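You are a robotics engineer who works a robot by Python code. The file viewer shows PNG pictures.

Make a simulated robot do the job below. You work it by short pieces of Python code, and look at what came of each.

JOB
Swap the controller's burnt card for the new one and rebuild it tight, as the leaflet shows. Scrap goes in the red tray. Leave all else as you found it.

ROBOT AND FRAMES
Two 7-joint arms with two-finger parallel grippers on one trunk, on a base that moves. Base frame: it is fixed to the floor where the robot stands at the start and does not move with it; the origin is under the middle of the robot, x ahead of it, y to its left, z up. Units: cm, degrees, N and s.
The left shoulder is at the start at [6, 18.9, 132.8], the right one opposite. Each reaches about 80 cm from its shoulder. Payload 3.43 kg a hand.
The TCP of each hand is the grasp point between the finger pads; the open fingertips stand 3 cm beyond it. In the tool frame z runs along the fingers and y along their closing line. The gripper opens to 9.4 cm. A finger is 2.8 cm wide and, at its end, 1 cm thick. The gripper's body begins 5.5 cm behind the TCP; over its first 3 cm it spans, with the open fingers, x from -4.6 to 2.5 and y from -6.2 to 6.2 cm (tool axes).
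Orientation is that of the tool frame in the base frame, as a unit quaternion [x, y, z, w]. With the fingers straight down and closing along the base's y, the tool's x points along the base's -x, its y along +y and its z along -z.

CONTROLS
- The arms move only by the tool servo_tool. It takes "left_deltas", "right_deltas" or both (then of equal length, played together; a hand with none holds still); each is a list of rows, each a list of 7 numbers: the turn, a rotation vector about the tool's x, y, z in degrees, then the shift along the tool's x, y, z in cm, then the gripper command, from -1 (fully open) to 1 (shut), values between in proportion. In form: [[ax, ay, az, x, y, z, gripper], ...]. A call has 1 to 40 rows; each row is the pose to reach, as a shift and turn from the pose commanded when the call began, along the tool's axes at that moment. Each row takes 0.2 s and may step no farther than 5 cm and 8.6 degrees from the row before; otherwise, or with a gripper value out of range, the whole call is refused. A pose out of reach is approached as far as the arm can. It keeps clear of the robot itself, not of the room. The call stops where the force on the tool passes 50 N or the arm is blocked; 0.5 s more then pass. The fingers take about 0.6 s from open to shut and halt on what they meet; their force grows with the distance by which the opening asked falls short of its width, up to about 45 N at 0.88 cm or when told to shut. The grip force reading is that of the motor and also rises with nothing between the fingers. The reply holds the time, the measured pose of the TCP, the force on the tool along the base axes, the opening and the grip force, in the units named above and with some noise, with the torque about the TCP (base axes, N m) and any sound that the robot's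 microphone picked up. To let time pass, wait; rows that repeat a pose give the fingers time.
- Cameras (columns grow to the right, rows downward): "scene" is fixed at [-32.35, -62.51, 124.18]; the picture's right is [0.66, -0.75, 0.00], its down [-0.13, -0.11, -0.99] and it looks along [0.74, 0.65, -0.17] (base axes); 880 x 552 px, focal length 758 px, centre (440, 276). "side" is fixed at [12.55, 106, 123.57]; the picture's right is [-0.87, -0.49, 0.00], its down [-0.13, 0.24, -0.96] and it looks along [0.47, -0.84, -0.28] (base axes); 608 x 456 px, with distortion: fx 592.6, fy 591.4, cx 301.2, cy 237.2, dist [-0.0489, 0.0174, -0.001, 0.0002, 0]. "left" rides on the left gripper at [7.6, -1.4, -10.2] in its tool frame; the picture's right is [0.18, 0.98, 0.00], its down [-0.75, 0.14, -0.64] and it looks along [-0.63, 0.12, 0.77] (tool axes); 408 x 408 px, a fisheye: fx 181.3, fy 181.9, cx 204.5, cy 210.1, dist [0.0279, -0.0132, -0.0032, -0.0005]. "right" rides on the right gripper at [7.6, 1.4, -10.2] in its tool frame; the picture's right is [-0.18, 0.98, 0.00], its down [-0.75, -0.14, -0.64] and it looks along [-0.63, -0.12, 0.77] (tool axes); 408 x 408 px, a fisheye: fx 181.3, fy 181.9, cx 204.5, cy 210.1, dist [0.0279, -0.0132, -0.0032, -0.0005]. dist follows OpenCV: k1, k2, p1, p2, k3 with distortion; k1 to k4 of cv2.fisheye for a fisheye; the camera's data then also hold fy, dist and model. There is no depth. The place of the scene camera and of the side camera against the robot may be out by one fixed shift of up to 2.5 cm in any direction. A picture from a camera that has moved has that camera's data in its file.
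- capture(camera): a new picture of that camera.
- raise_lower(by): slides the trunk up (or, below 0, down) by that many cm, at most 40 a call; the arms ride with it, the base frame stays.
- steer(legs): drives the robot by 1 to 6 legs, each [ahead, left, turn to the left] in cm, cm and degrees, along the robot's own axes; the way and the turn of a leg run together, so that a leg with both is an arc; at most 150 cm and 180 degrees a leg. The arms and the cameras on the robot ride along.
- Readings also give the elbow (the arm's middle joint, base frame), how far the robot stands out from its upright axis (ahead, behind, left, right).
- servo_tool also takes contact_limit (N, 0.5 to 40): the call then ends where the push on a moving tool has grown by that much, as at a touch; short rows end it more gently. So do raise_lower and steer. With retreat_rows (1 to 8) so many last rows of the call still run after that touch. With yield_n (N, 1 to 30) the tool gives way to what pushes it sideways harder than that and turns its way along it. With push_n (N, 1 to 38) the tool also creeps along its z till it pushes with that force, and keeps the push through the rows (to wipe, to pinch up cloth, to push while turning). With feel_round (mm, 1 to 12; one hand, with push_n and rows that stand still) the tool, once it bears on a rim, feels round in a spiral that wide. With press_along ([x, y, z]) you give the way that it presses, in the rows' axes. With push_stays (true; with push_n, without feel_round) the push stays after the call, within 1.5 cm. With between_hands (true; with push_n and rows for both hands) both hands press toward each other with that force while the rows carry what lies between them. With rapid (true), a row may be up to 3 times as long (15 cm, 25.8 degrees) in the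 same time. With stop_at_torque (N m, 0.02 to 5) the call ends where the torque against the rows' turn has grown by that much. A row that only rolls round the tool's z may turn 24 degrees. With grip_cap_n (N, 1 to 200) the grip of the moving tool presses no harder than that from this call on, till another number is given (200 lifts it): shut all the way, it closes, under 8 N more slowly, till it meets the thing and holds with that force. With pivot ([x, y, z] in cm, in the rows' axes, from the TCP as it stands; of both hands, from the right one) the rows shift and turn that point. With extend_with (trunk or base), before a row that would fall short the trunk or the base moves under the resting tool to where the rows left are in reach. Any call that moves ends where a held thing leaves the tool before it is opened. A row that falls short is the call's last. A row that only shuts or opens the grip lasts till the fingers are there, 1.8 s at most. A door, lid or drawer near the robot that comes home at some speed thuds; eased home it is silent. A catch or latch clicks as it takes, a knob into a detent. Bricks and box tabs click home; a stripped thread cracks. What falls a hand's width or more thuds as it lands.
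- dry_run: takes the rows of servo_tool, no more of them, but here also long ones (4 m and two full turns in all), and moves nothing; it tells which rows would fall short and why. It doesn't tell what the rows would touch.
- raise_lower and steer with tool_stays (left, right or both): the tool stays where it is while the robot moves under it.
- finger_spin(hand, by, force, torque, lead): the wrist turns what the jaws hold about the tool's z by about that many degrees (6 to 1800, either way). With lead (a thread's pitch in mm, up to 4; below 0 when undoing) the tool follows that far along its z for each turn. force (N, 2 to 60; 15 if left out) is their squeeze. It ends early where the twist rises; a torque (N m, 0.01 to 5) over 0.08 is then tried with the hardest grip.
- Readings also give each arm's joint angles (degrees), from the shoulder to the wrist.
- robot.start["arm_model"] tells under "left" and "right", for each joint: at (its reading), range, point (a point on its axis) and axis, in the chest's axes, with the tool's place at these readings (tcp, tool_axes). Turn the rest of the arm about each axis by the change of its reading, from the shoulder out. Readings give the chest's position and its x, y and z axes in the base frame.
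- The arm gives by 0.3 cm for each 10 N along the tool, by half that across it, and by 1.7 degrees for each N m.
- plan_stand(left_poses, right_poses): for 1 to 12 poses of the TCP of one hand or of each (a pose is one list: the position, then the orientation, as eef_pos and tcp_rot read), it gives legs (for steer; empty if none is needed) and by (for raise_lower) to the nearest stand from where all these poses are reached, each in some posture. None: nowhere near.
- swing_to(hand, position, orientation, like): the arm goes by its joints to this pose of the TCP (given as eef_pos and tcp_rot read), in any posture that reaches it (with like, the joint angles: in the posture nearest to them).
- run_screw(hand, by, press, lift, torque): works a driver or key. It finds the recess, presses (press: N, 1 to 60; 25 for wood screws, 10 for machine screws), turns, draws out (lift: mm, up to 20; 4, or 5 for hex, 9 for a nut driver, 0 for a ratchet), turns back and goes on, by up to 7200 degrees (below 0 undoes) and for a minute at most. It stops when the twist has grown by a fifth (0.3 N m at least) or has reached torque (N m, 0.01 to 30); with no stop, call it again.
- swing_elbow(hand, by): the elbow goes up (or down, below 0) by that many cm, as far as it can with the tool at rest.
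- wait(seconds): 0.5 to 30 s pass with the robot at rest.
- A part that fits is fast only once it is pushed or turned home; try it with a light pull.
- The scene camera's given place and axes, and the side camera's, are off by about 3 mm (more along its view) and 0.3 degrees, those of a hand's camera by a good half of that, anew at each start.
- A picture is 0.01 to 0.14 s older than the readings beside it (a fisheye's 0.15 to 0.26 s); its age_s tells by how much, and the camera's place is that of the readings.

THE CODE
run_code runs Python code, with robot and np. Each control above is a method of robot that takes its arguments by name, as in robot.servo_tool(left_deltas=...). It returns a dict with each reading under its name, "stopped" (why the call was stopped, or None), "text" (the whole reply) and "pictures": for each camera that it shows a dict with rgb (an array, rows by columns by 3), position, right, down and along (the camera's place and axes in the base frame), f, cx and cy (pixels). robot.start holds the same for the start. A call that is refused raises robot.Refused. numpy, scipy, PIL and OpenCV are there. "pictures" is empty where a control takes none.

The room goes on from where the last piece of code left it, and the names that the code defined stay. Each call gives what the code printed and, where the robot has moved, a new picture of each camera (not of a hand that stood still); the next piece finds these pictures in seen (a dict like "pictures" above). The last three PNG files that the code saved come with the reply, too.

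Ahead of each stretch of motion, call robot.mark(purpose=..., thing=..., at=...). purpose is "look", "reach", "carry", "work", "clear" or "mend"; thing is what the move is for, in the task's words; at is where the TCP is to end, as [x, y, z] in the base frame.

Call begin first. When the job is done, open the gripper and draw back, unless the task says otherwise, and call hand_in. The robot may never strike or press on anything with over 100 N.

Request:
begin()

```text
The code runs in /workdir/runs/start0.
clock: 0.0
left_eef_pos: [38.85, 23.46, 118.41]
left_tcp_rot: [0.0, 1.0, 0.001, -0.001]
left_ft_force: [0.2, -0.2, 0.3]
left_moment: [0.02, 0.03, 0.02]
left_grip_width: 9.39
left_finger_force: 0.1
left_joint angles: [7.8, 18.1, 10.9, 118.9, 0.0, 32.1, -7.8]
left_elbow: [21.44, 21.24, 159.93]
right_eef_pos: [32.7, -12.12, 117.71]
right_tcp_rot: [0.0, 1.0, 0.0, -0.001]
right_ft_force: [1.3, 0.5, -0.1]
right_moment: [0.05, 0.0, 0.03]
right_grip_width: 9.4
right_finger_force: 0.2
right_joint angles: [-14.1, 7.4, 20.2, 126.2, 0.0, 26.2, 14.1]
right_elbow: [17.81, -15.86, 160.93]
trunk travel left (down, up): [-90.0, 9.0]
robot x, y, heading: [-0.39, -0.37, -0.1]
stands out: [43.5, 23.0, 29.6, 26.8]
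chest position: [0.14, 0.05, 132.89]
chest axes: [[1.0, 0.0, -0.0012], [0.0, 1.0, -0.0003], [0.0012, 0.0003, 1.0]]
at 0 s; pictures: scene, right, left, side
```

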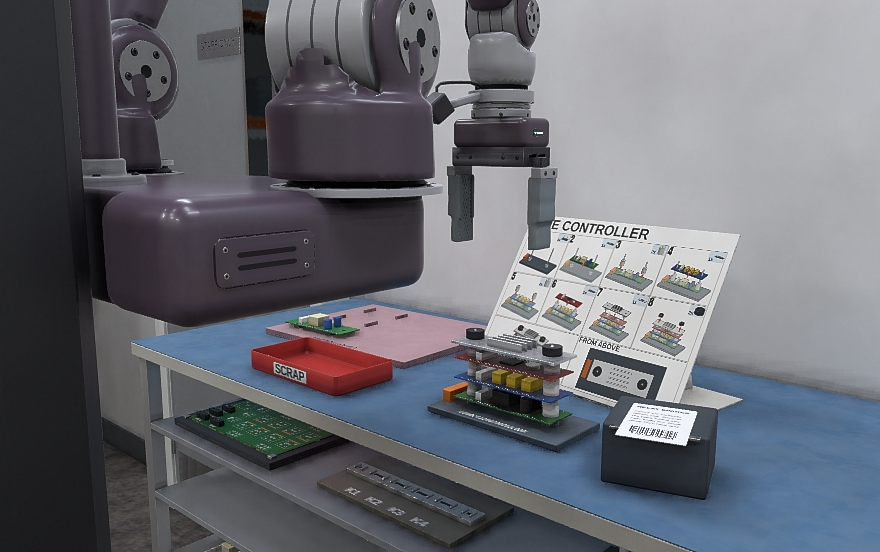

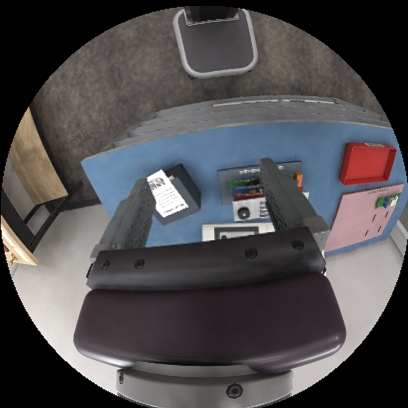

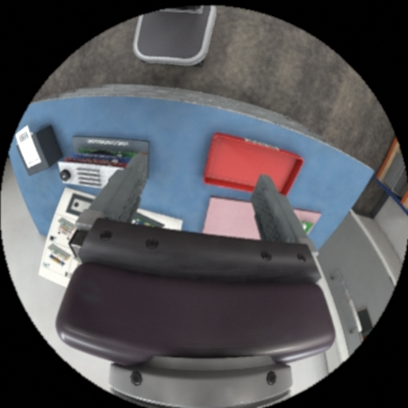

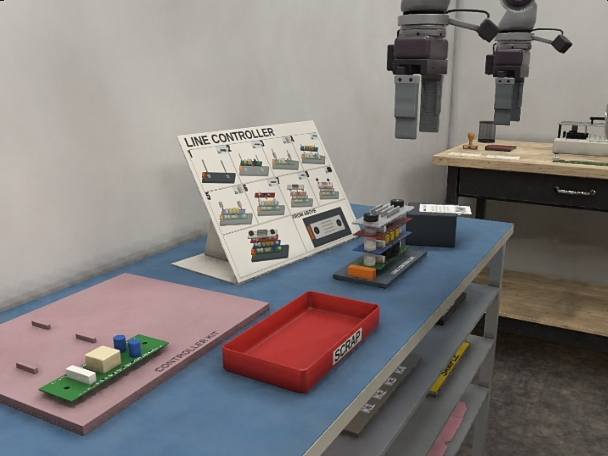

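```python
from PIL import Image
import cv2, os
print(robot.start.keys())
P=robot.start['pictures']
for k,v in P.items():
    print(k,{a:(b if a!='rgb' else b.shape) for a,b in v.items()})
def crop(img,box,s,name):
    im=Image.fromarray(img).crop(box)
    im=im.resize((int(im.width*s),int(im.height*s)),Image.LANCZOS)
    im.save(name)
crop(P['scene']['rgb'],(480,205,750,415),4.5,'a.png')
crop(P['scene']['rgb'],(415,310,615,460),6,'b.png')
crop(P['side']['rgb'],(165,110,445,300),4.5,'c.png')
print(robot.start['arm_model'])
print(os.getcwd(), os.listdir('.'))
```

```text
dict_keys(['stopped', 'text', 'clock', 'left_eef_pos', 'left_tcp_rot', 'left_ft_force', 'left_moment', 'left_grip_width', 'left_finger_force', 'left_joint angles', 'left_elbow', 'right_eef_pos', 'right_tcp_rot', 'right_ft_force', 'right_moment', 'right_grip_width', 'right_finger_force', 'right_joint angles', 'right_elbow', 'trunk travel left (down, up)', 'robot x, y, heading', 'stands out', 'chest position', 'chest axes', 'pictures', 'arm_model'])
scene {'position': array([-32.35, -62.51, 124.18]), 'right': array([ 0.6635, -0.7482,  0.    ]), 'down': array([-0.1285, -0.114 , -0.9851]), 'along': array([ 0.7371,  0.6536, -0.1718]), 'f': 758.3, 'cx': 440.0, 'cy': 276.0, 'age_s': 0.068, 'rgb': (552, 880, 3)}
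right {'position': array([ 25.24, -10.76, 127.84]), 'right': array([1.845e-01, 9.828e-01, 7.000e-04]), 'down': array([ 0.7544, -0.142 ,  0.641 ]), 'along': array([ 0.6301, -0.1177, -0.7676]), 'f': 181.3, 'cx': 204.5, 'cy': 210.1, 'fy': 181.9, 'dist': array([ 0.0279, -0.0132, -0.0032, -0.0005]), 'model': 'fisheye', 'age_s': 0.214, 'rgb': (408, 408, 3)}
left {'position': array([ 31.06,  21.85, 128.71]), 'right': array([-1.839e-01,  9.829e-01, -3.000e-04]), 'down': array([0.7539, 0.1413, 0.6417]), 'along': array([ 0.6307,  0.1178, -0.767 ]), 'f': 181.3, 'cx': 204.5, 'cy': 210.1, 'fy': 181.9, 'dist': array([ 0.0279, -0.0132, -0.0032, -0.0005]), 'model': 'fisheye', 'age_s': 0.194, 'rgb': (408, 408, 3)}
side {'position': array([ 12.55, 106.  , 123.57]), 'right': array([-0.874, -0.486,  0.   ]), 'down': array([-0.1345,  0.2419, -0.9609]), 'along': array([ 0.467 , -0.8398, -0.2768]), 'f': 592.6, 'cx': 301.2, 'cy': 237.2, 'fy': 591.4, 'dist': array([-0.0489,  0.0174, -0.001 ,  0.0002,  0.    ]), 'model': 'radial', 'age_s': 0.076, 'rgb': (456, 608, 3)}
{'left': {'at': [7.81, 18.11, 10.94, 118.86, 0.0, 32.07, -7.81], 'range': [[-129.0, 129.0], [-18.0, 155.0], [-26.0, 95.0], [2.0, 147.0], [-164.0, 164.0], [-115.0, 55.0], [-172.0, 172.0]], 'point': [[5.85, 18.84, -9.95], [5.84, 18.84, 0.05], [10.71, 19.51, 15.15], [21.33, 20.96, 27.36], [28.81, 21.99, 21.88], [38.5, 23.32, 6.3], [38.51, 23.33, -0.7]], 'axis': [[-0.0012, -0.0003, 1.0], [-0.1359, 0.9907, 0.0001], [-0.1359, 0.9907, 0.0001], [-0.1359, 0.9907, 0.0001], [-0.5272, -0.0725, 0.8466], [-0.1359, 0.9907, 0.0002], [-0.0014, -0.0004, 1.0]], 'slides': [False, False, False, False, False, False, False], 'tcp': [38.53, 23.33, -14.2], 'tool_axes': [[-1.0, 0.0001, -0.0014], [0.0001, 1.0, 0.0004], [0.0014, 0.0004, -1.0]]}, 'right': {'at':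 [-14.08, 7.41, 20.17, 126.23, -0.01, 26.17, 14.09], 'range': [[-129.0, 129.0], [-18.0, 155.0], [-26.0, 95.0], [2.0, 147.0], [-164.0, 164.0], [-115.0, 55.0], [-172.0, 172.0]], 'point': [[5.85, -18.92, -9.96], [5.84, -18.93, 0.04], [7.8, -18.43, 15.79], [17.9, -15.9, 28.27], [24.63, -14.21, 22.04], [32.52, -12.23, 5.54], [32.53, -12.23, -1.46]], 'axis': [[0.0012, 0.0003, -1.0], [-0.2434, 0.9699, 0.0], [-0.2434, 0.9699, 0.0], [-0.2434, 0.9699, 0.0], [0.4291, 0.1077, -0.8968], [-0.2435, 0.9699, 0.0], [0.0014, 0.0003, -1.0]], 'slides': [False, False, False, False, False, False, False], 'tcp': [32.55, -12.22, -14.96], 'tool_axes': [[-1.0, -0.0001, -0.0014], [-0.0001, 1.0, 0.0003], [0.0014, 0.0003, -1.0]]}}
/workdir/runs/start0 ['now.json', '.link', '.new', 'a.png', '.mark', 'c.png', '.shown', 'printed.txt', 'pics', 'b.png']
at 0 s; pictures: a.png, b.png, c.png
```

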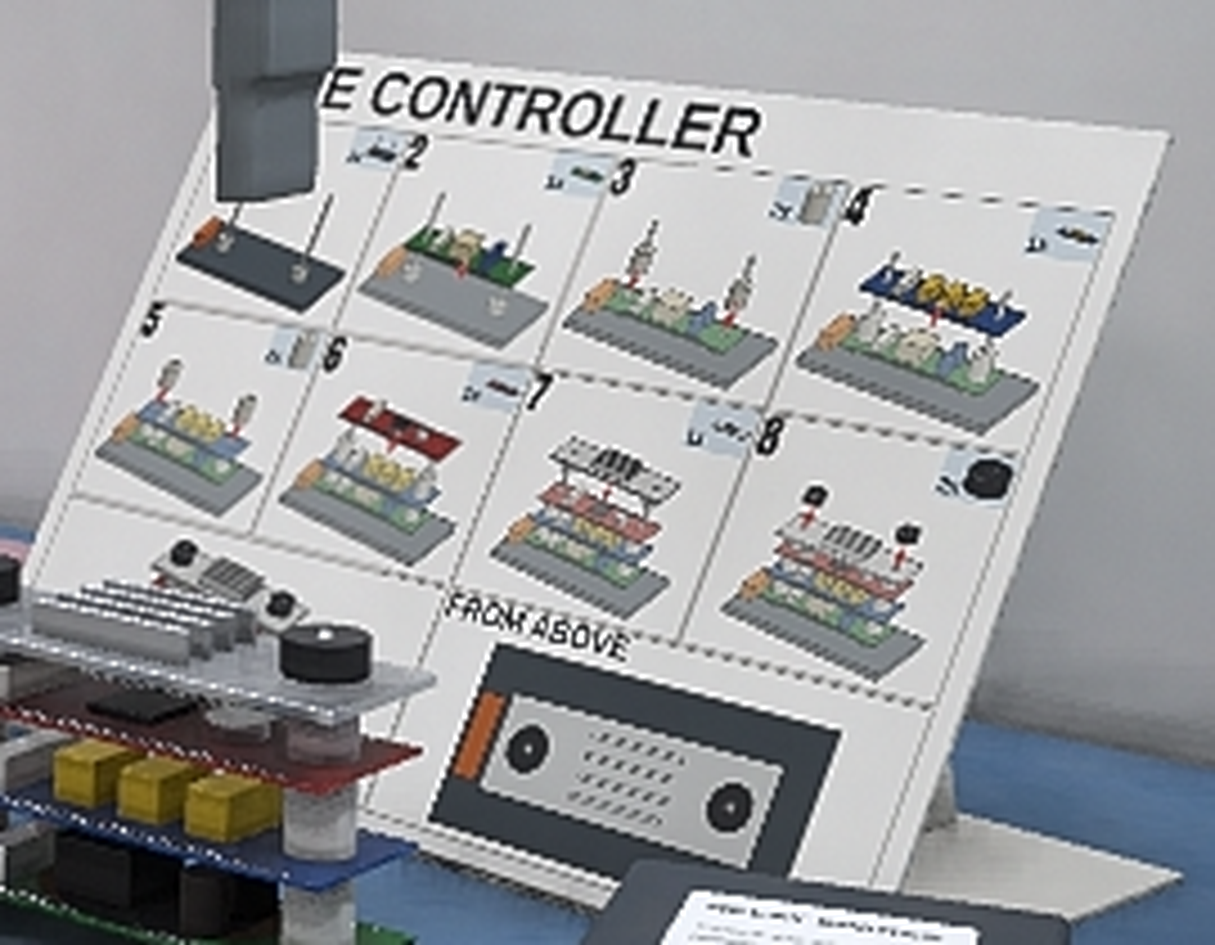

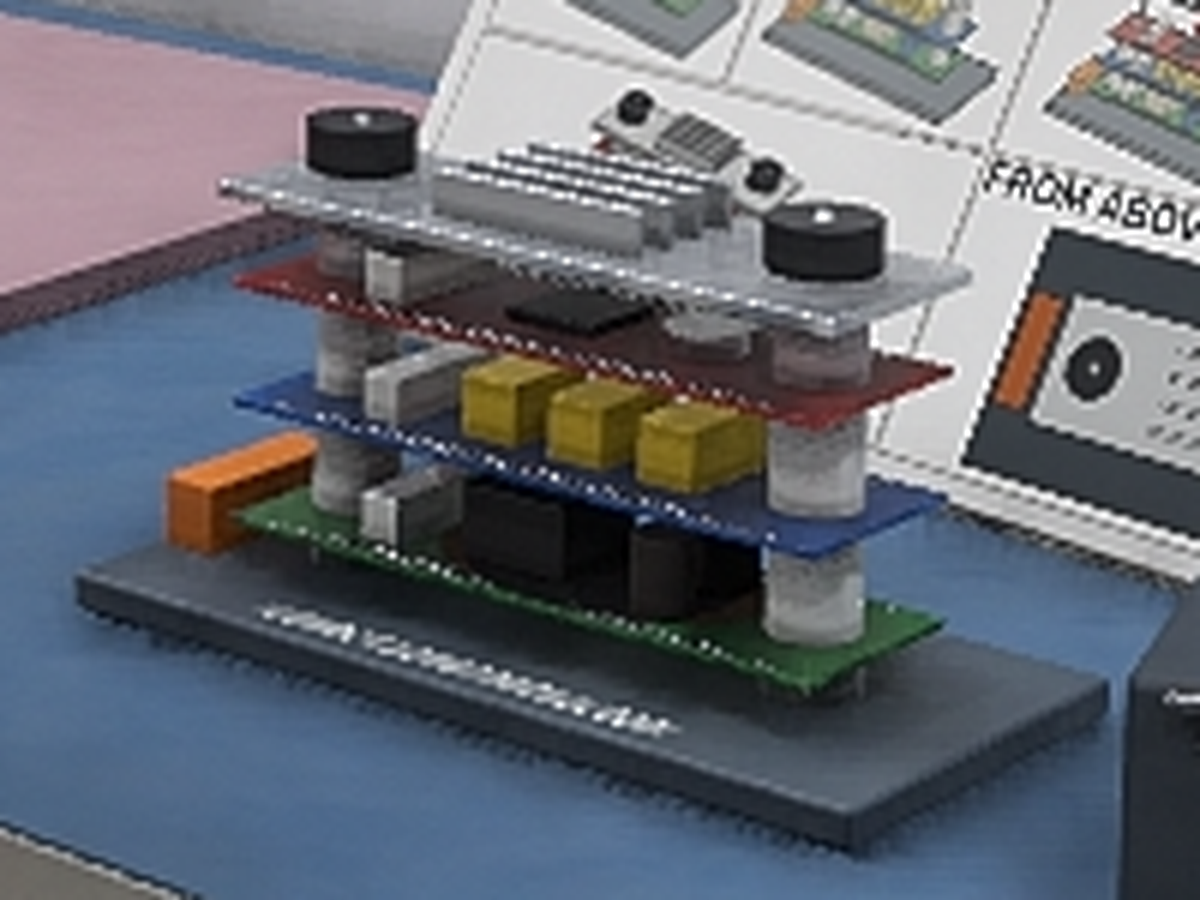

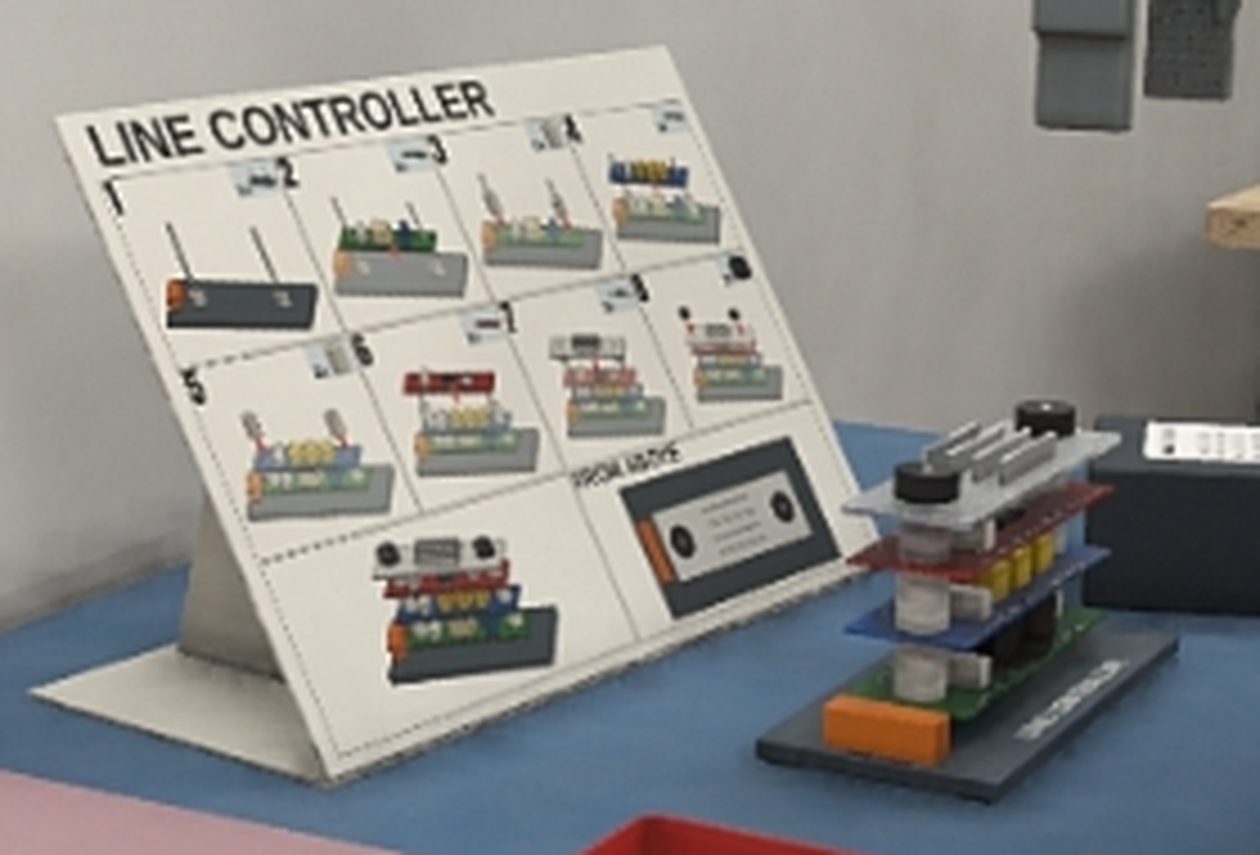

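```python
def avg(cam,n=6):
    ims=[]
    for i in range(n):
        r=robot.capture(camera=cam)
        p=r['pictures'][cam]
        ims.append(p['rgb'].astype(np.float32))
    q=dict(p); q['rgb']=np.clip(np.mean(ims,0)+.5,0,255).astype(np.uint8); q['std']=np.std(ims,0).mean()
    return q
S0=avg('scene',8); D0=avg('side',8)
print(S0['std'],D0['std'])
crop(S0['rgb'],(240,290,500,410),5,'a.png')
crop(D0['rgb'],(0,260,290,445),4.5,'b.png')
crop(D0['rgb'],(320,185,480,300),8,'c.png')
```

```text
0.68973964 0.69070315
at 0 s; pictures: a.png, b.png, c.png
```

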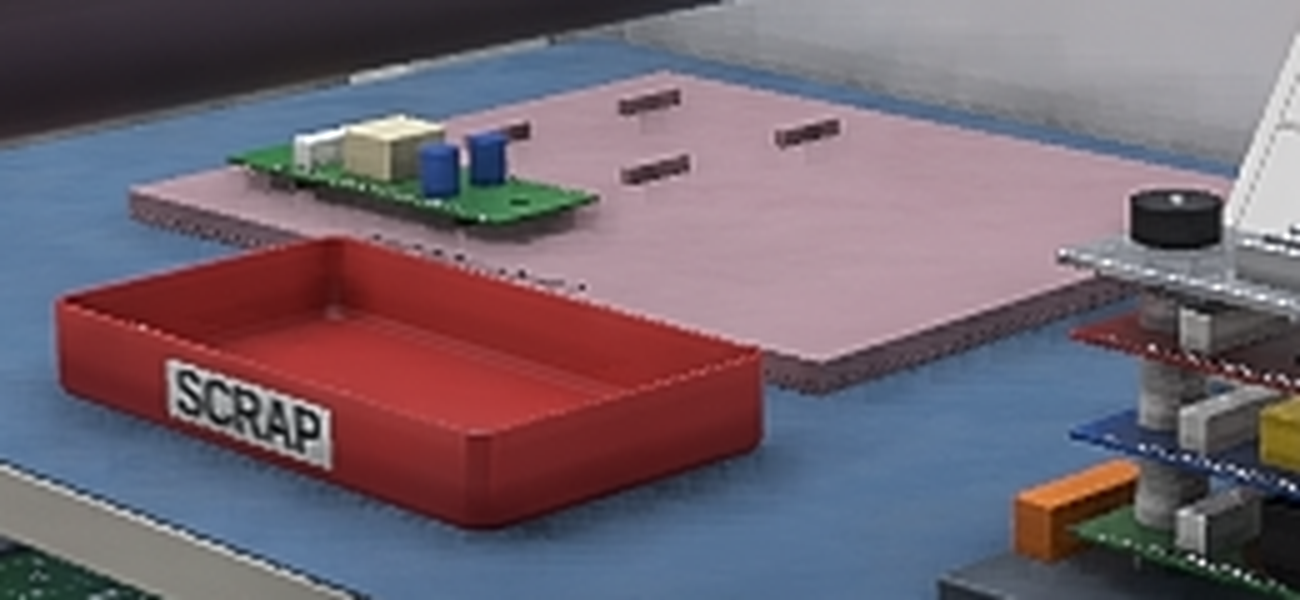

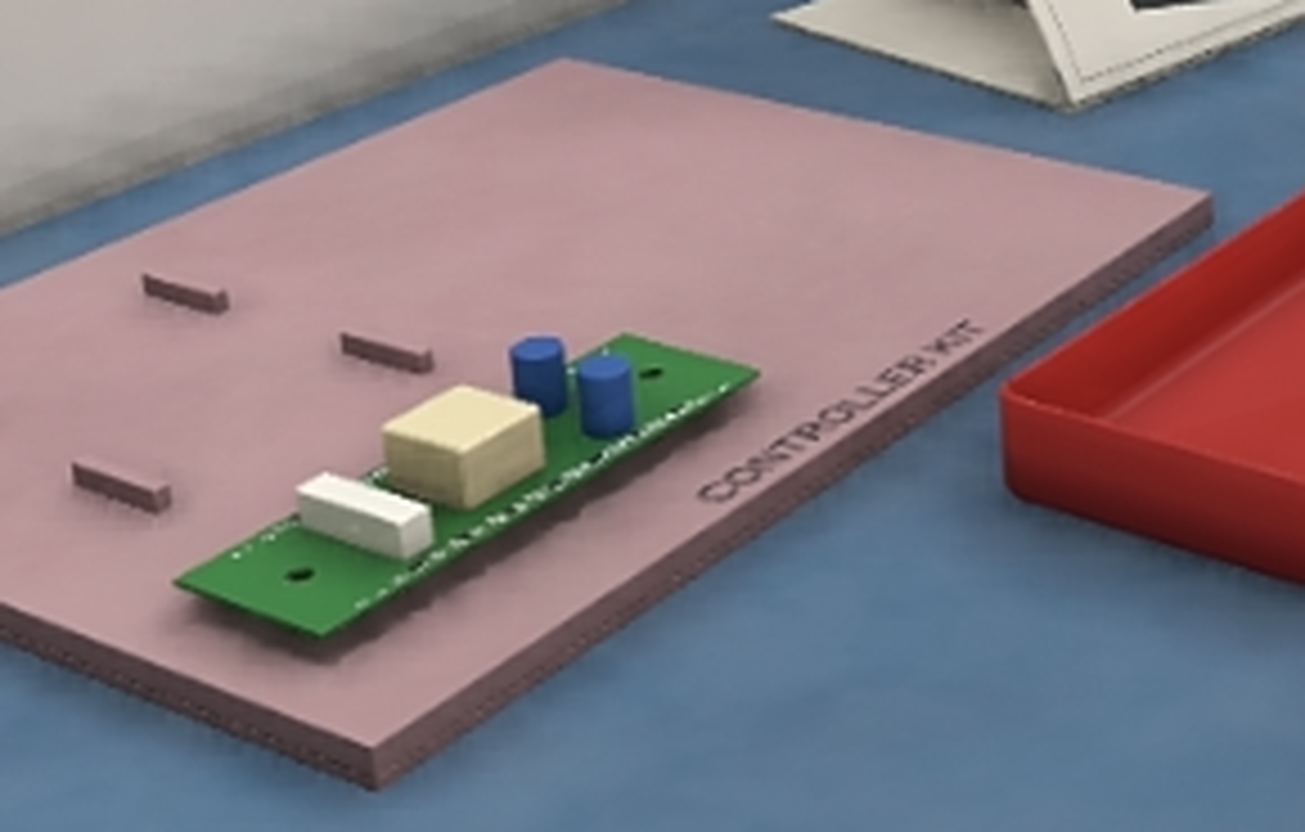

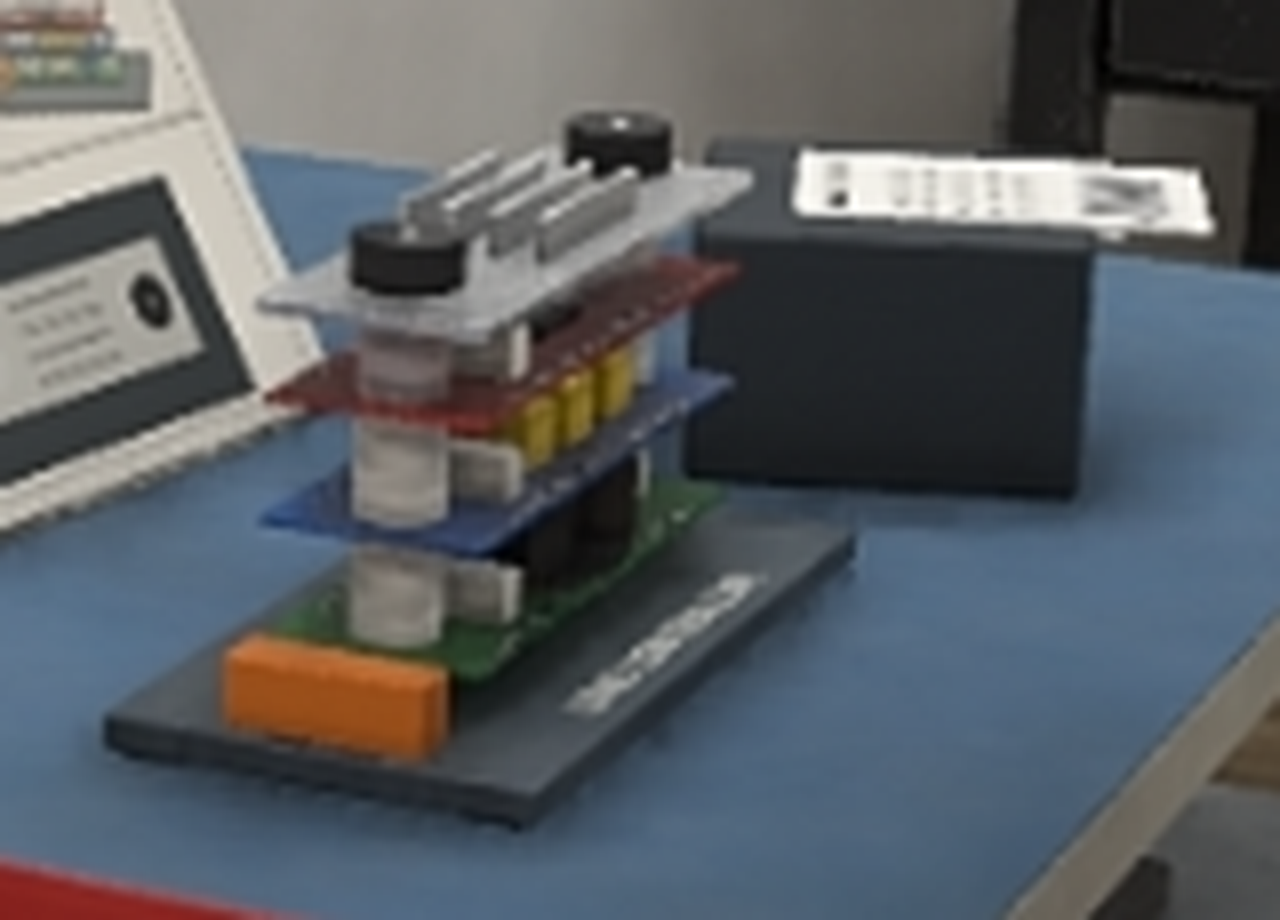

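```python
from scipy.spatial.transform import Rotation as Rot
from scipy.optimize import least_squares
np.set_printoptions(precision=2,suppress=True,linewidth=150)
def camR(c):
    R=np.array([c['right'],c['down'],c['along']],float)
    u,s,vt=np.linalg.svd(R); return u@vt
def Kmat(c): return np.array([[c['f'],0,c['cx']],[0,c.get('fy',c['f']),c['cy']],[0,0,1.]])
def proj(c,X):
    X=np.atleast_2d(np.array(X,float)); p=(X-c['position'])@camR(c).T
    m=c.get('model'); fy=c.get('fy',c['f'])
    if m=='fisheye':
        r=np.hypot(p[:,0],p[:,1])+1e-12; th=np.arctan2(r,p[:,2]); k=c['dist']
        td=th*(1+k[0]*th**2+k[1]*th**4+k[2]*th**6+k[3]*th**8)
        x=p[:,0]/r*td; y=p[:,1]/r*td
    else:
        x=p[:,0]/p[:,2]; y=p[:,1]/p[:,2]
        if m=='radial':
            k1,k2,p1,p2,k3=c['dist']; r2=x*x+y*y; g=1+k1*r2+k2*r2**2+k3*r2**3
            x,y=x*g+2*p1*x*y+p2*(r2+2*x*x), y*g+p1*(r2+2*y*y)+2*p2*x*y
    return np.stack([c['cx']+c['f']*x,c['cy']+fy*y],1)
def ray(c,uv):
    fy=c.get('fy',c['f']); x=(uv[0]-c['cx'])/c['f']; y=(uv[1]-c['cy'])/fy; m=c.get('model')
    if m=='fisheye':
        td=np.hypot(x,y)+1e-12; th=td;k=c['dist']
        for i in range(20): th=td/(1+k[0]*th**2+k[1]*th**4+k[2]*th**6+k[3]*th**8)
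        d=np.array([x/td*np.sin(th),y/td*np.sin(th),np.cos(th)])
    else:
        if m=='radial':
            x,y=cv2.undistortPoints(np.array([[[uv[0],uv[1]]]],float),Kmat(c),np.array(c['dist'],float))[0,0]
        d=np.array([x,y,1.]); d/=np.linalg.norm(d)
    return camR(c).T@d
def onz(c,uv,z):
    d=ray(c,uv); return c['position']+d*(z-c['position'][2])/d[2]
def tri(obs):
    A=np.zeros((3,3));b=np.zeros(3)
    for c,uv in obs:
        d=ray(c,uv); M=np.eye(3)-np.outer(d,d); A+=M; b+=M@c['position']
    X=np.linalg.solve(A,b)
    return X,[np.round(proj(c,X)[0]-uv,1) for c,uv in obs]
# crops -> pixel (pixel centres at integer)
def cp(box,s,x,y): return np.array([box[0]+x/s-.5,box[1]+y/s-.5])
sb=lambda x,y:cp((415,310),6,x,y); dc=lambda x,y:cp((320,185),8,x,y)
sa=lambda x,y:cp((240,290),5,x,y); db=lambda x,y:cp((0,260),4.5,x,y)
pts={'rodL':(sb(362,120),dc(408,232)),'rodR':(sb(824,215),dc(620,122)),
'cov_nl':(sb(220,182),dc(478,330)),'cov_nr':(sb(836,322),dc(752,174)),
'red_nl':(sb(233,280),dc(484,427)),'red_nr':(sb(816,423),dc(742,267)),
'blue_nl':(sb(233,400),dc(482,548)),'blue_nr':(sb(812,552),dc(737,380)),
'grn_nl':(sb(230,516),dc(478,676)),'grn_nr':(sb(808,686),dc(733,490)),
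'base_nl':(sb(76,577),dc(526,795)),'base_nr':(sb(853,818),dc(857,530)),
'base_nl_b':(sb(76,606),dc(524,828)),
'new_nl':(sa(226,160),db(323,636)),'new_nr':(sa(478,222),db(762,373)),'new_fr':(sa(600,198),db(626,334)),'new_hr':(sa(521,202),db(651,373)),
'mat_nl':(sa(130,192),db(375,747)),'mat_nr':(sa(815,362),db(1212,192)),
'tray_nl':(sa(58,300),cp((0,0),1,307,371)),
'rib1n':(sa(623,172),db(432,352)),'rib1f':(sa(688,156),db(342,335)),
'rib2n':(sa(777,131),db(228,293)),'rib2f':(sa(838,120),db(143,275)),
}
for k,(a,b) in pts.items(): print(k,*tri([(S0,a),(D0,b)]))
L0=avg('left',4); R0=avg('right',4)
crop(R0['rgb'],(130,130,408,270),4.5,'a.png')
crop(L0['rgb'],(10,110,340,260),4,'b.png')
```

```text
rodL [53.18  6.33 97.18] [array([ 0.4, -1.3]), array([0.3, 1. ])]
rodR [53.03 -7.3  97.21] [array([ 0.4, -1.2]), array([0.2, 0.8])]
cov_nl [50.46  8.63 95.72] [array([ 0.4, -1.2]), array([0.3, 1. ])]
cov_nr [50.18 -9.53 95.73] [array([ 0.4, -1.1]), array([0.2, 0.7])]
red_nl [50.41  8.14 93.32] [array([ 0.5, -1.2]), array([0.3, 1. ])]
red_nr [50.16 -9.09 93.33] [array([ 0.4, -1.2]), array([0.3, 0.8])]
blue_nl [50.35  8.04 90.33] [array([ 0.7, -1.6]), array([0.5, 1.3])]
blue_nr [50.14 -9.09 90.32] [array([ 0.4, -1. ]), array([0.2, 0.7])]
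grn_nl [50.31  8.11 87.28] [array([ 0.6, -1.3]), array([0.4, 1.1])]
grn_nr [50.08 -9.14 87.26] [array([ 0.6, -1.4]), array([0.3, 0.9])]
base_nl [47.88 11.05 85.69] [array([ 0.8, -1.6]), array([0.6, 1.3])]
base_nr [ 47.53 -12.04  85.73] [array([ 0.7, -1.5]), array([0.4, 0.9])]
base_nl_b [47.89 11.07 84.91] [array([ 0.8, -1.5]), array([0.6, 1.3])]
new_nl [64.01 67.2  86.92] [array([ 0.5, -0.9]), array([0.7, 1.8])]
new_nr [63.9  50.62 87.12] [array([ 0.7, -1.5]), array([0.8, 2.3])]
new_fr [69.98 50.17 86.94] [array([ 0.4, -1. ]), array([0.5, 1.4])]
new_hr [67.25 51.93 86.99] [array([ 0.4, -1. ]), array([0.5, 1.5])]
mat_nl [60.3  68.95 85.91] [array([ 0.5, -0.9]), array([0.8, 2. ])]
mat_nr [61.21 29.27 86.02] [array([ 0.6, -1.4]), array([0.6, 1.5])]
tray_nl [43.23 49.44 88.12] [array([ 0.2, -0.3]), array([0.2, 0.4])]
rib1n [74.68 53.85 86.66] [array([ 0.5, -1.2]), array([0.6, 1.8])]
rib1f [78.63 54.06 86.52] [array([ 0.3, -0.7]), array([0.3, 1. ])]
rib2n [84.09 54.05 86.73] [array([ 0.3, -0.8]), array([0.4, 1.2])]
rib2f [88.19 54.24 86.52] [array([ 0.3, -0.8]), array([0.4, 1.2])]
at 0 s; pictures: a.png, b.png
```

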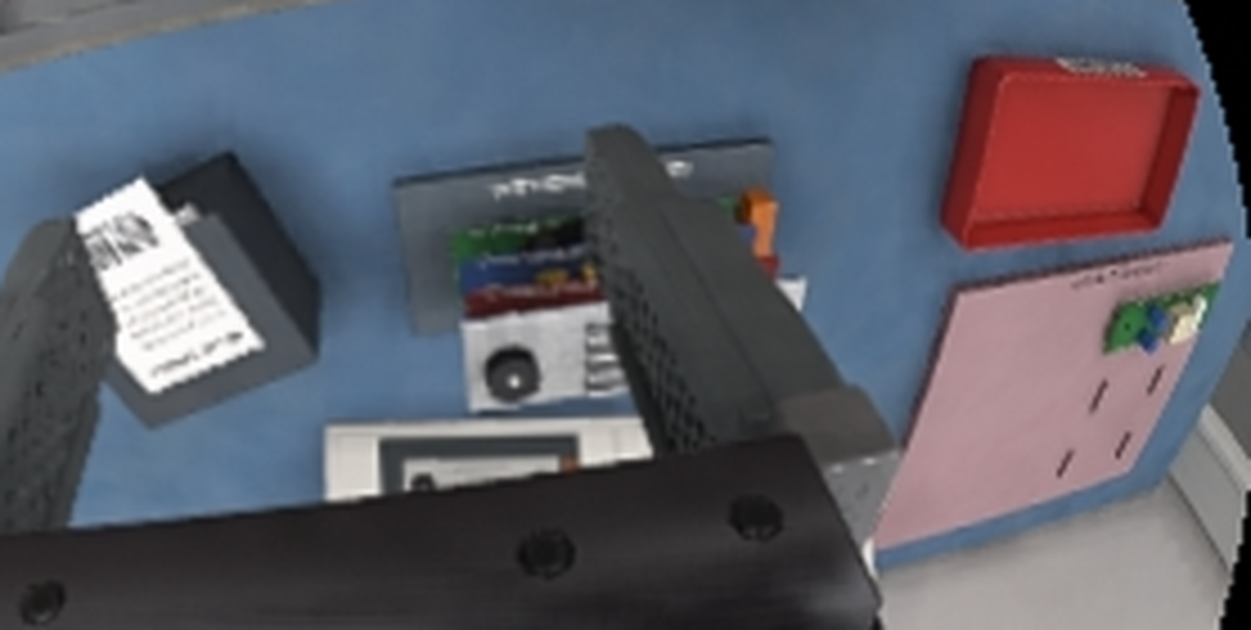

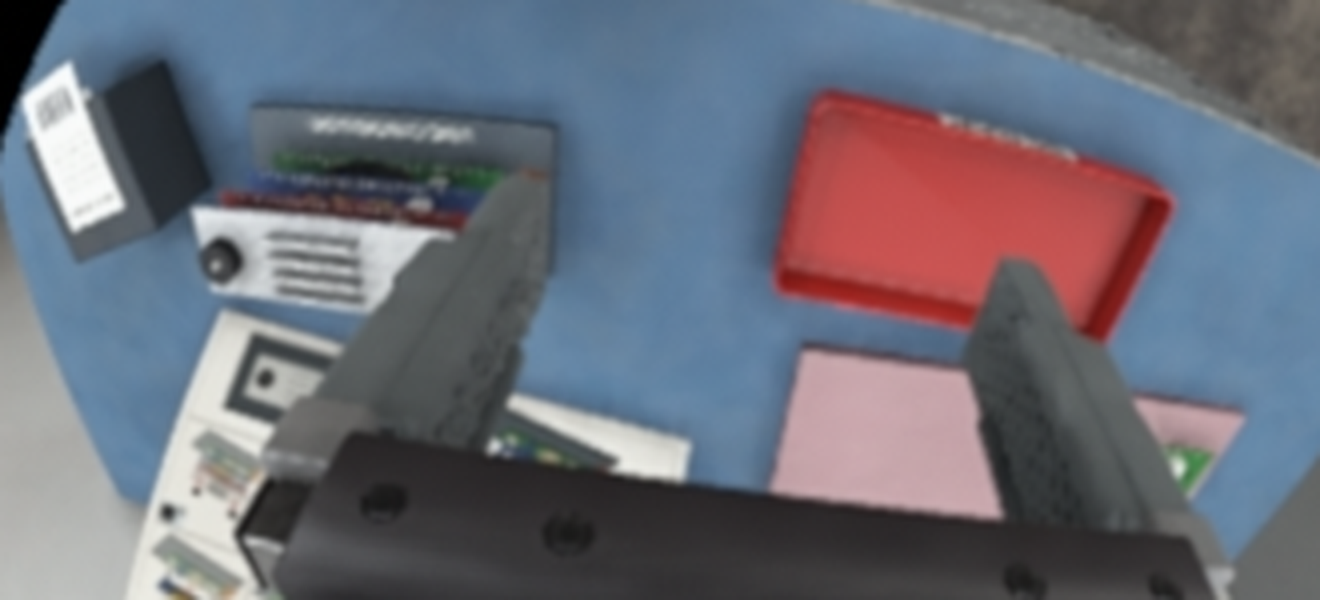

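```python
crop(S0['rgb'],(430,130,580,260),7,'a.png')
crop(D0['rgb'],(375,50,545,150),7,'b.png')
crop(R0['rgb'],(60,0,348,150),4,'c.png')
def tool(r,h): return np.array(r[h+'_eef_pos'],float), Rot.from_quat(r[h+'_tcp_rot']).as_matrix()
rs=[robot.capture(camera='left') for i in range(10)]
print(rs[0].keys())
for k in ['left_eef_pos','left_tcp_rot','right_eef_pos','robot x, y, heading','chest position','left_joint angles','left_ft_force']:
    if k in rs[0]:
        a=np.array([r[k] for r in rs]); print(k,np.round(a.mean(0),3).tolist(),np.round(a.std(0),3).tolist())
print([r['pictures']['left']['position'] for r in rs])
print(rs[0]['text'])
```

```text
dict_keys(['stopped', 'text', 'taken', 'pictures'])
[array([ 31.06,  21.85, 128.71]), array([ 31.06,  21.85, 128.71]), array([ 31.06,  21.85, 128.71]), array([ 31.06,  21.85, 128.71]), array([ 31.06,  21.85, 128.71]), array([ 31.06,  21.85, 128.71]), array([ 31.06,  21.85, 128.71]), array([ 31.06,  21.85, 128.71]), array([ 31.06,  21.85, 128.71]), array([ 31.06,  21.85, 128.71])]
taken
at 0 s; pictures: a.png, b.png, c.png
```

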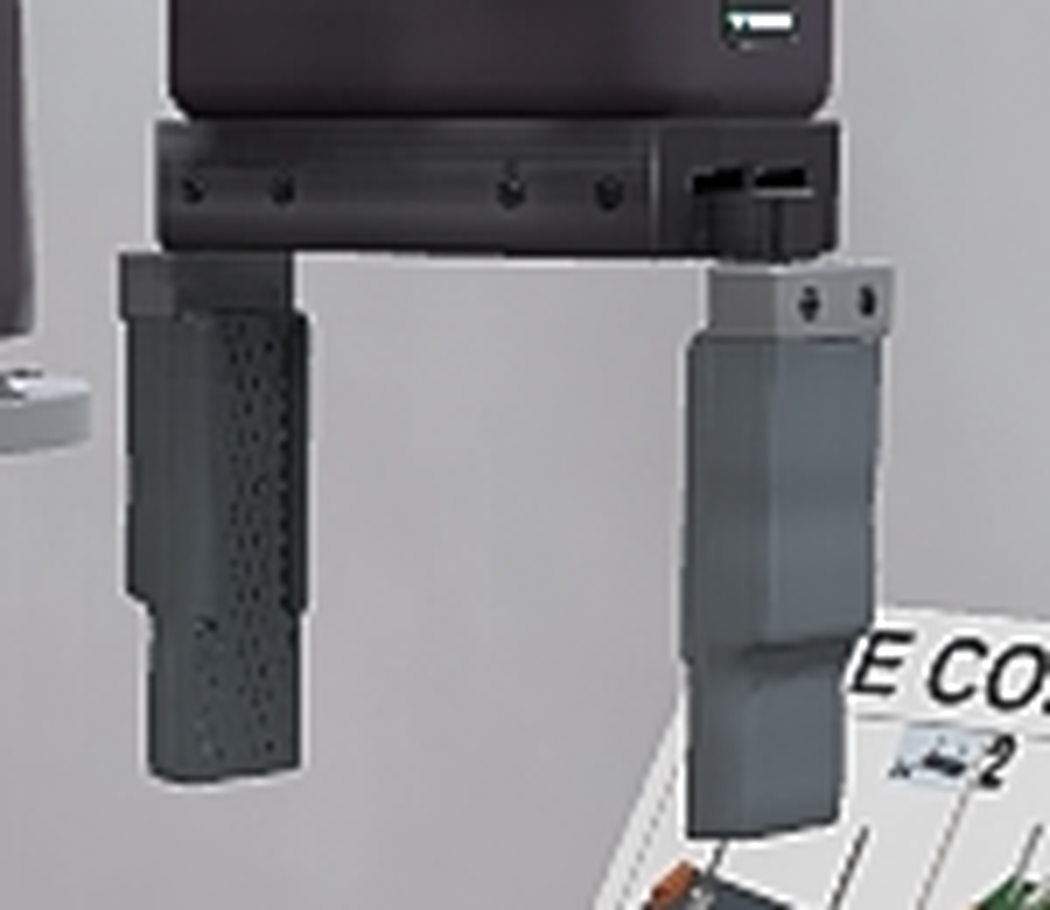

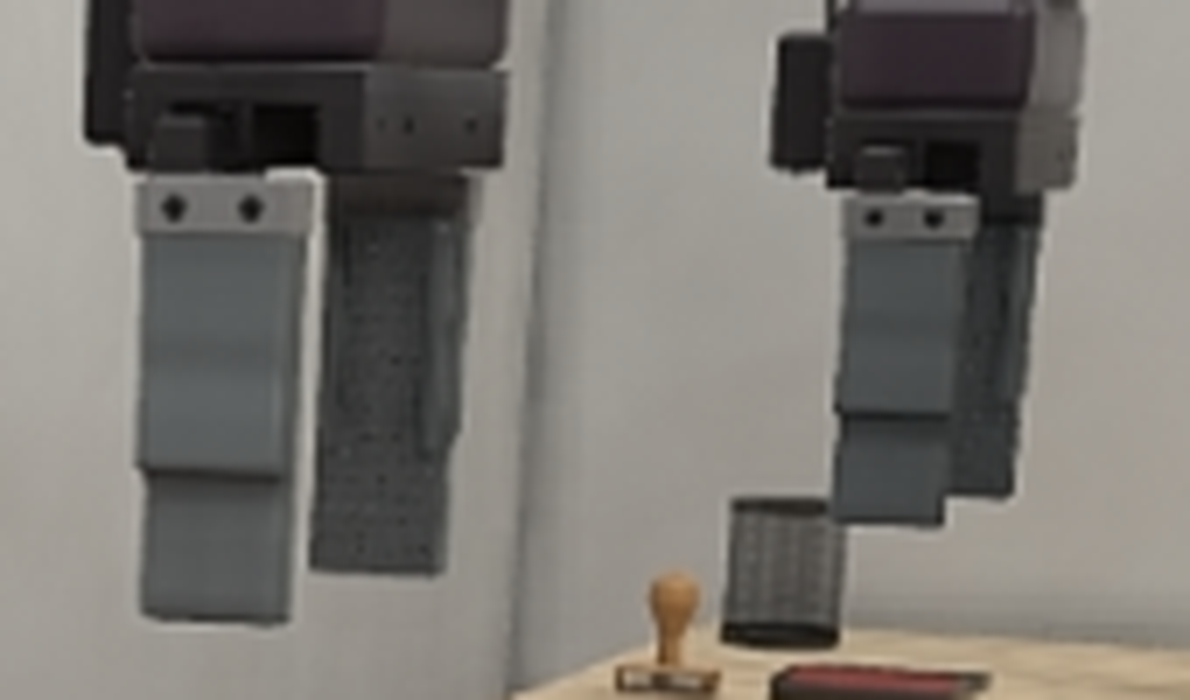

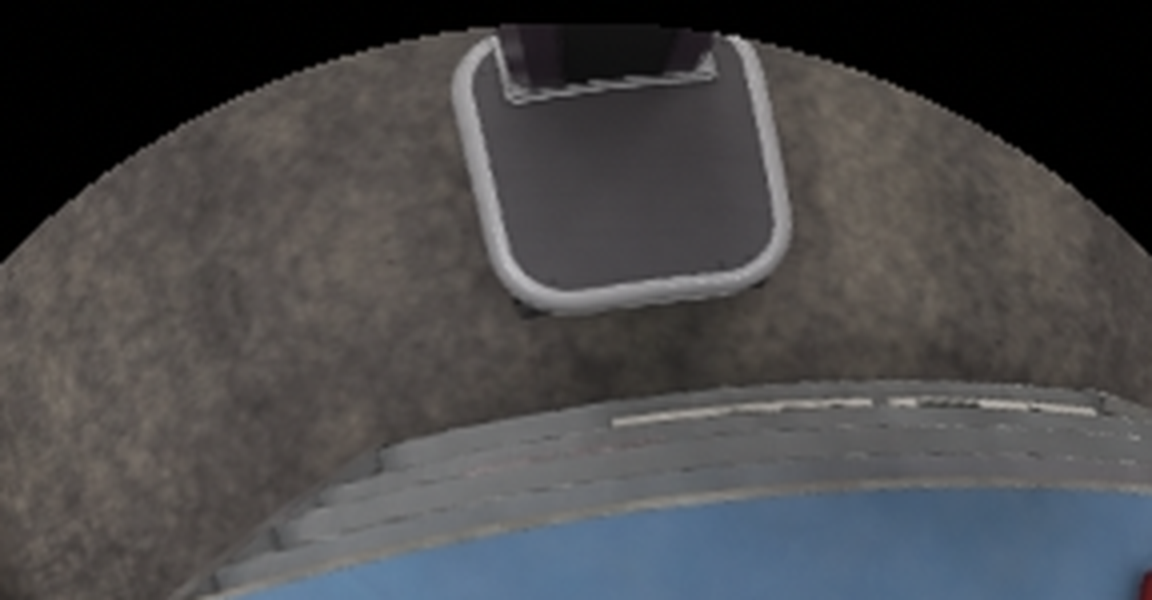

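```python
ra=lambda x,y:cp((130,130),4.5,x,y); lb=lambda x,y:cp((10,110),4,x,y)
sf=lambda x,y:cp((430,130),7,x,y); df=lambda x,y:cp((375,50),7,x,y)
obs={k:[('S',a),('D',b)] for k,(a,b) in pts.items()}
obs['rodR']+=[('R',ra(515,381)),('L',lb(216,264))]
obs['cov_nr']+=[('R',ra(461,322)),('L',lb(192,207))]
obs['cov_nl']+=[('R',ra(806,279))]
obs['base_nr']+=[('R',ra(393,186)),('L',lb(252,107))]
obs['base_nl']+=[('R',ra(773,144)),('L',lb(556,126))]
obs['mat_nr']+=[('R',ra(958,292)),('L',lb(804,349))]
obs['mat_nl']+=[('R',ra(1233,241)),('L',lb(1246,413))]
obs['new_nr']+=[('R',ra(1117,302))]
obs['new_fr']+=[('R',ra(1103,353))]
obs['rib1n']+=[('R',ra(1104,381))]
obs['rib2n']+=[('R',ra(1070,452))]
obs['cov_fr']=[('S',sb(972,270)),('R',ra(470,411)),('L',lb(209,292))]
obs['base_fr']=[('S',sb(1110,680)),('R',ra(412,335))]
st=robot.start
pl,Rl=tool(st,'left'); pr,Rr=tool(st,'right')
known=[('S',sf(690,836),pr+Rr@[1.4,-4.7,3]),('S',sf(840,820),pr+Rr@[-1.4,-5.7,3]),('S',sf(300,768),pr+Rr@[-1.4,4.7,3]),('S',sf(150,775),pr+Rr@[1.4,5.7,3]),
('D',df(142,617),pl+Rl@[-1.4,5.7,3]),('D',df(289,623),pl+Rl@[1.4,5.2,3]),('D',df(311,570),pl+Rl@[-1.4,-4.7,3]),('D',df(443,575),pl+Rl@[1.4,-5.0,3]),
('D',df(834,522),pr+Rr@[-1.4,5.7,3]),('D',df(944,525),pr+Rr@[1.4,5.2,3]),('D',df(1013,496),pr+Rr@[1.4,-5.0,3])]
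C0={'S':S0,'D':D0,'L':L0,'R':R0}
for c,uv,X in known: print(c,proj(C0[c],X)[0]-uv)
def adj(c,d):
    q=dict(c); q['position']=c['position']+d[:3]; R=camR(c)@Rot.from_rotvec(np.radians(d[3:6])).as_matrix().T
    q['right'],q['down'],q['along']=R; return q
names=list(obs); X0=np.array([tri([(C0[c],uv) for c,uv in obs[k]])[0] for k in names])
def unpack(x):
    sh=x[24:27]; C={}
    for i,k in enumerate('SDLR'):
        d=x[6*i:6*i+6].copy()
        if k in 'SD': d[:3]+=sh
        C[k]=adj(C0[k],d)
    return C,x[27:].reshape(-1,3)
def res(x):
    C,X=unpack(x); r=[]
    for k,Xk in zip(names,X):
        for c,uv in obs[k]: r+=list((proj(C[c],Xk)[0]-uv)/0.5)
    for c,uv,Xk in known: r+=list((proj(C[c],Xk)[0]-uv)/1.0)
    r+=list(x[:12]/0.35)+list(x[12:24]/0.18)+list(x[24:27]/1.5)
    return np.array(r)
sol=least_squares(res,np.r_[np.zeros(27),X0.ravel()],loss='soft_l1')
CC,XX=unpack(sol.x); print(sol.x[:24].reshape(4,6),sol.x[24:27])
for k,X in zip(names,XX): print(k,X,[ (c,np.round(proj(CC[c],X)[0]-uv,1).tolist()) for c,uv in obs[k]])
for c,uv,X in known: print(c,proj(CC[c],X)[0]-uv)
```

```text
S [-10.3  -12.21]
S [ -8.34 -11.52]
S [ -7.27 -11.26]
S [ -8.62 -10.92]
D [ 3.84 -7.64]
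D [ 4.04 -7.77]
D [ 3.75 -6.9 ]
D [ 3.8 -6.9]
D [ 4.72 -5.52]
D [ 5.42 -5.47]
D [ 4.91 -5.08]
[[-0.08  0.1   0.05 -0.12 -0.04 -0.22]
 [ 0.05 -0.05  0.    0.02  0.26 -0.13]
 [ 0.27  0.36  0.03  0.21 -0.12 -0.04]
 [-0.05  0.08  0.05  0.1  -0.01  0.09]] [-0.66  0.92  1.25]
rodL [52.42  6.79 98.3 ] [('S', [0.0, -0.1]), ('D', [0.0, 0.1])]
rodR [52.19 -6.82 98.35] [('S', [-0.1, 0.1]), ('D', [0.1, -0.0]), ('R', [0.0, 0.0]), ('L', [-0.1, 0.2])]
cov_nl [49.7   9.07 96.84] [('S', [0.0, 0.0]), ('D', [0.1, 0.1]), ('R', [0.1, 0.1])]
cov_nr [49.31 -9.06 96.9 ] [('S', [-0.1, 0.2]), ('D', [0.1, -0.2]), ('R', [0.1, 0.2]), ('L', [0.1, 0.1])]
red_nl [49.65  8.59 94.45] [('S', [0.0, -0.0]), ('D', [0.0, 0.0])]
red_nr [49.33 -8.6  94.51] [('S', [-0.0, 0.1]), ('D', [-0.1, -0.2])]
blue_nl [49.58  8.5  91.45] [('S', [0.1, -0.2]), ('D', [0.1, 0.3])]
blue_nr [49.31 -8.6  91.51] [('S', [-0.1, 0.2]), ('D', [-0.1, -0.4])]
grn_nl [49.55  8.56 88.41] [('S', [-0.0, 0.0]), ('D', [-0.0, -0.0])]
grn_nr [49.24 -8.65 88.43] [('S', [-0.0, 0.1]), ('D', [-0.0, -0.1])]
base_nl [47.09 11.48 86.82] [('S', [0.1, -0.2]), ('D', [0.3, 0.2]), ('R', [-0.1, -0.2]), ('L', [0.2, 0.5])]
base_nr [ 46.76 -11.46  86.87] [('S', [-0.2, -0.0]), ('D', [-0.5, 0.2]), ('R', [-0.2, 0.0]), ('L', [-1.0, -0.2])]
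base_nl_b [47.13 11.52 86.03] [('S', [0.1, -0.2]), ('D', [0.1, 0.2])]
new_nl [63.6  67.67 87.88] [('S', [0.0, -0.1]), ('D', [0.0, 0.0])]
new_nr [63.5  50.95 88.12] [('S', [1.0, -0.6]), ('D', [0.1, 0.4]), ('R', [2.0, -0.4])]
new_fr [69.46 50.62 87.94] [('S', [-0.1, -0.0]), ('D', [-0.0, -0.1]), ('R', [-0.5, -0.1])]
new_hr [66.75 52.36 87.98] [('S', [0.0, -0.0]), ('D', [0.0, 0.0])]
mat_nl [59.84 69.46 86.9 ] [('S', [-0.2, -0.2]), ('D', [0.1, 0.1]), ('R', [-0.5, 0.1]), ('L', [-0.3, 0.4])]
mat_nr [60.58 29.64 87.07] [('S', [0.3, -0.1]), ('D', [0.2, 0.2]), ('R', [0.0, 0.1]), ('L', [0.4, -0.0])]
tray_nl [42.63 49.81 89.06] [('S', [-0.4, 1.4]), ('D', [-0.2, -0.5])]
rib1n [74.21 54.28 87.64] [('S', [0.1, -0.2]), ('D', [0.1, 0.3]), ('R', [0.2, 0.5])]
rib1f [78.16 54.48 87.45] [('S', [-0.1, 0.5]), ('D', [-0.1, -0.3])]
rib2n [83.66 54.46 87.64] [('S', [-0.0, 0.4]), ('D', [-0.0, -0.2]), ('R', [0.3, 0.0])]
rib2f [87.76 54.67 87.45] [('S', [-0.1, 0.3]), ('D', [-0.0, -0.2])]
cov_fr [55.03 -9.08 96.96] [('S', [0.3, -0.4]), ('R', [0.1, -0.2]), ('L', [0.6, -0.5])]
base_fr [ 57.32 -11.72  87.06] [('S', [0.0, -0.0]), ('R', [0.1, -0.1])]
S [-1.49 -0.08]
S [0.21 0.43]
S [ 0.52 -0.4 ]
S [-0.61  0.1 ]
D [-0.21 -0.34]
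D [-0.4  -0.32]
D [-0.41 -0.25]
D [-0.69 -0.11]
D [0.04 0.11]
D [0.49 0.26]
D [0.12 0.25]
at 0 s; pictures: none, as the robot has not moved
```

```python
S,D=CC['S'],CC['D']
print('table edge',[onz(S,p,86) for p in [(132,342),(400,443),(660,545)]], [onz(D,p,86) for p in [(512,224),(305,456)]], onz(S,(358,298),86))
la=lambda x,y:cp((480,205),4.5,x,y); lc=lambda x,y:cp((165,110),4.5,x,y)
print('leaflet TR',tri([(S,la(1172,133)),(D,lc(665,45))]))
print('leaflet BL',onz(D,lc(330,785),86),'foot BL',onz(D,lc(28,692),86),'BR',onz(CC['R'],ra(327,424),86))
print('printer',[onz(S,p,86) for p in [(601,481),(706,499),(716,466)]], onz(D,dc(688,478),86),onz(D,dc(1080,498),86))
print('printer top', tri([(S,(601,424)),(D,dc(1092,236))]))
print('tray', [onz(CC['L'],lb(*p),89.1) for p in [(816,90),(1178,195),(1110,342),(776,290)]], [onz(D,p,89.1) for p in [(222,347),(306,372),(380,306),(310,291)]])
print('mat far', onz(D,db(563,58),87), onz(S,sa(665,72),87))
print('rib L', onz(D,db(170,488),87.6), onz(D,db(72,463),87.6))
print('new', [onz(D,db(*p),87.95) for p in [(323,636),(762,373),(626,334),(173,582),(651,373),(300,574)]])
rc=lambda x,y:cp((60,0),4,x,y)
for z in (15,25,30): print('base',z,[onz(CC['R'],rc(*p),z) for p in [(560,312),(740,287),(487,250),(790,220)]])
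def q_down(yaw):  # fingers down; yaw 0: closing along y, camera toward the robot
    return (Rot.from_euler('z',yaw,degrees=True)*Rot.from_quat([0,1,0,0]))
def pose(p,yaw): return list(map(float,p))+q_down(yaw).as_quat().tolist()
for yaw in (90,-90):
  for extra in ([],[[76.2,59.5,90]],[[76.2,59.5,90],[85.7,59.5,90]]):
    ps=[pose(p,yaw) for p in [[52.3,0,91],[52.3,0,104],[66.5,59.2,90.5]]+extra]
    try: r=robot.plan_stand(left_poses=ps); print(yaw,len(extra),r['text'])
    except Exception as e: print(e)
```

```text
table edge [array([37.01, 82.48, 86.  ]), array([35.47,  5.84, 86.  ]), array([ 33.99, -31.84,  86.  ])] [array([ 35.25, -47.53,  86.  ]), array([36.73, 60.94, 86.  ])] [97.16 81.24 86.  ]
leaflet TR (array([ 79.69, -21.24, 112.34]), [array([-0. ,  0.1]), array([-0. , -0.1])])
leaflet BL [71.63 22.79 86.  ] foot BL [90.32 19.78 86.  ] BR [ 65.04 -18.76  86.  ]
printer [array([ 43.03, -20.1 ,  86.  ]), array([ 46.79, -31.29,  86.  ]), array([ 56.32, -28.66,  86.  ])] [ 53.18 -16.76  86.  ] [ 42.94 -20.34  86.  ]
printer top (array([ 42.96, -19.92,  93.37]), [array([ 0.9, -2.3]), array([0.4, 1.2])])
tray [array([41.8 , 26.29, 89.1 ]), array([42.49, 50.31, 89.1 ]), array([54.32, 50.56, 89.1 ]), array([54.98, 26.48, 89.1 ])] [array([55.22, 49.92, 89.1 ]), array([42.4 , 50.32, 89.1 ]), array([42.24, 26.64, 89.1 ]), array([54.67, 26.35, 89.1 ])]
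mat far [92.31 30.55 87.  ] [91.37 69.74 87.  ]
rib L [74.05 64.2  87.6 ] [77.78 64.67 87.6 ]
new [array([63.52, 67.74, 87.95]), array([63.83, 50.61, 87.95]), array([69.43, 50.64, 87.95]), array([69.07, 67.93, 87.95]), array([66.8 , 52.32, 87.95]), array([66.49, 65.95, 87.95])]
base 15 [array([ 21.84, -12.65,  15.  ]), array([21.61, 13.33, 15.  ]), array([ 10.29, -20.79,  15.  ]), array([11.57, 22.19, 15.  ])]
base 25 [array([ 22.14, -12.47,  25.  ]), array([21.93, 11.2 , 25.  ]), array([ 11.61, -19.89,  25.  ]), array([12.78, 19.28, 25.  ])]
base 30 [array([ 22.29, -12.39,  30.  ]), array([22.09, 10.14, 30.  ]), array([ 12.27, -19.45,  30.  ]), array([13.38, 17.82, 30.  ])]
90 0 legs: [[15.0, 45.0, 0.0], [0.0, 0.0, -90.0]]
by: 0.0
90 1 legs: [[15.0, 45.0, 0.0], [0.0, 0.0, -90.0]]
by: -20.0
90 2 legs: [[15.0, 52.5, 0.0], [0.0, 0.0, -90.0]]
by: -10.0
-90 0 legs: [[15.0, 45.0, 0.0], [0.0, 0.0, -90.0]]
by: 0.0
-90 1 legs: [[15.0, 45.0, 0.0], [0.0, 0.0, -90.0]]
by: -20.0
-90 2 legs: [[15.0, 52.5, 0.0], [0.0, 0.0, -90.0]]
by: -10.0
at 0 s; pictures: scene, side
```

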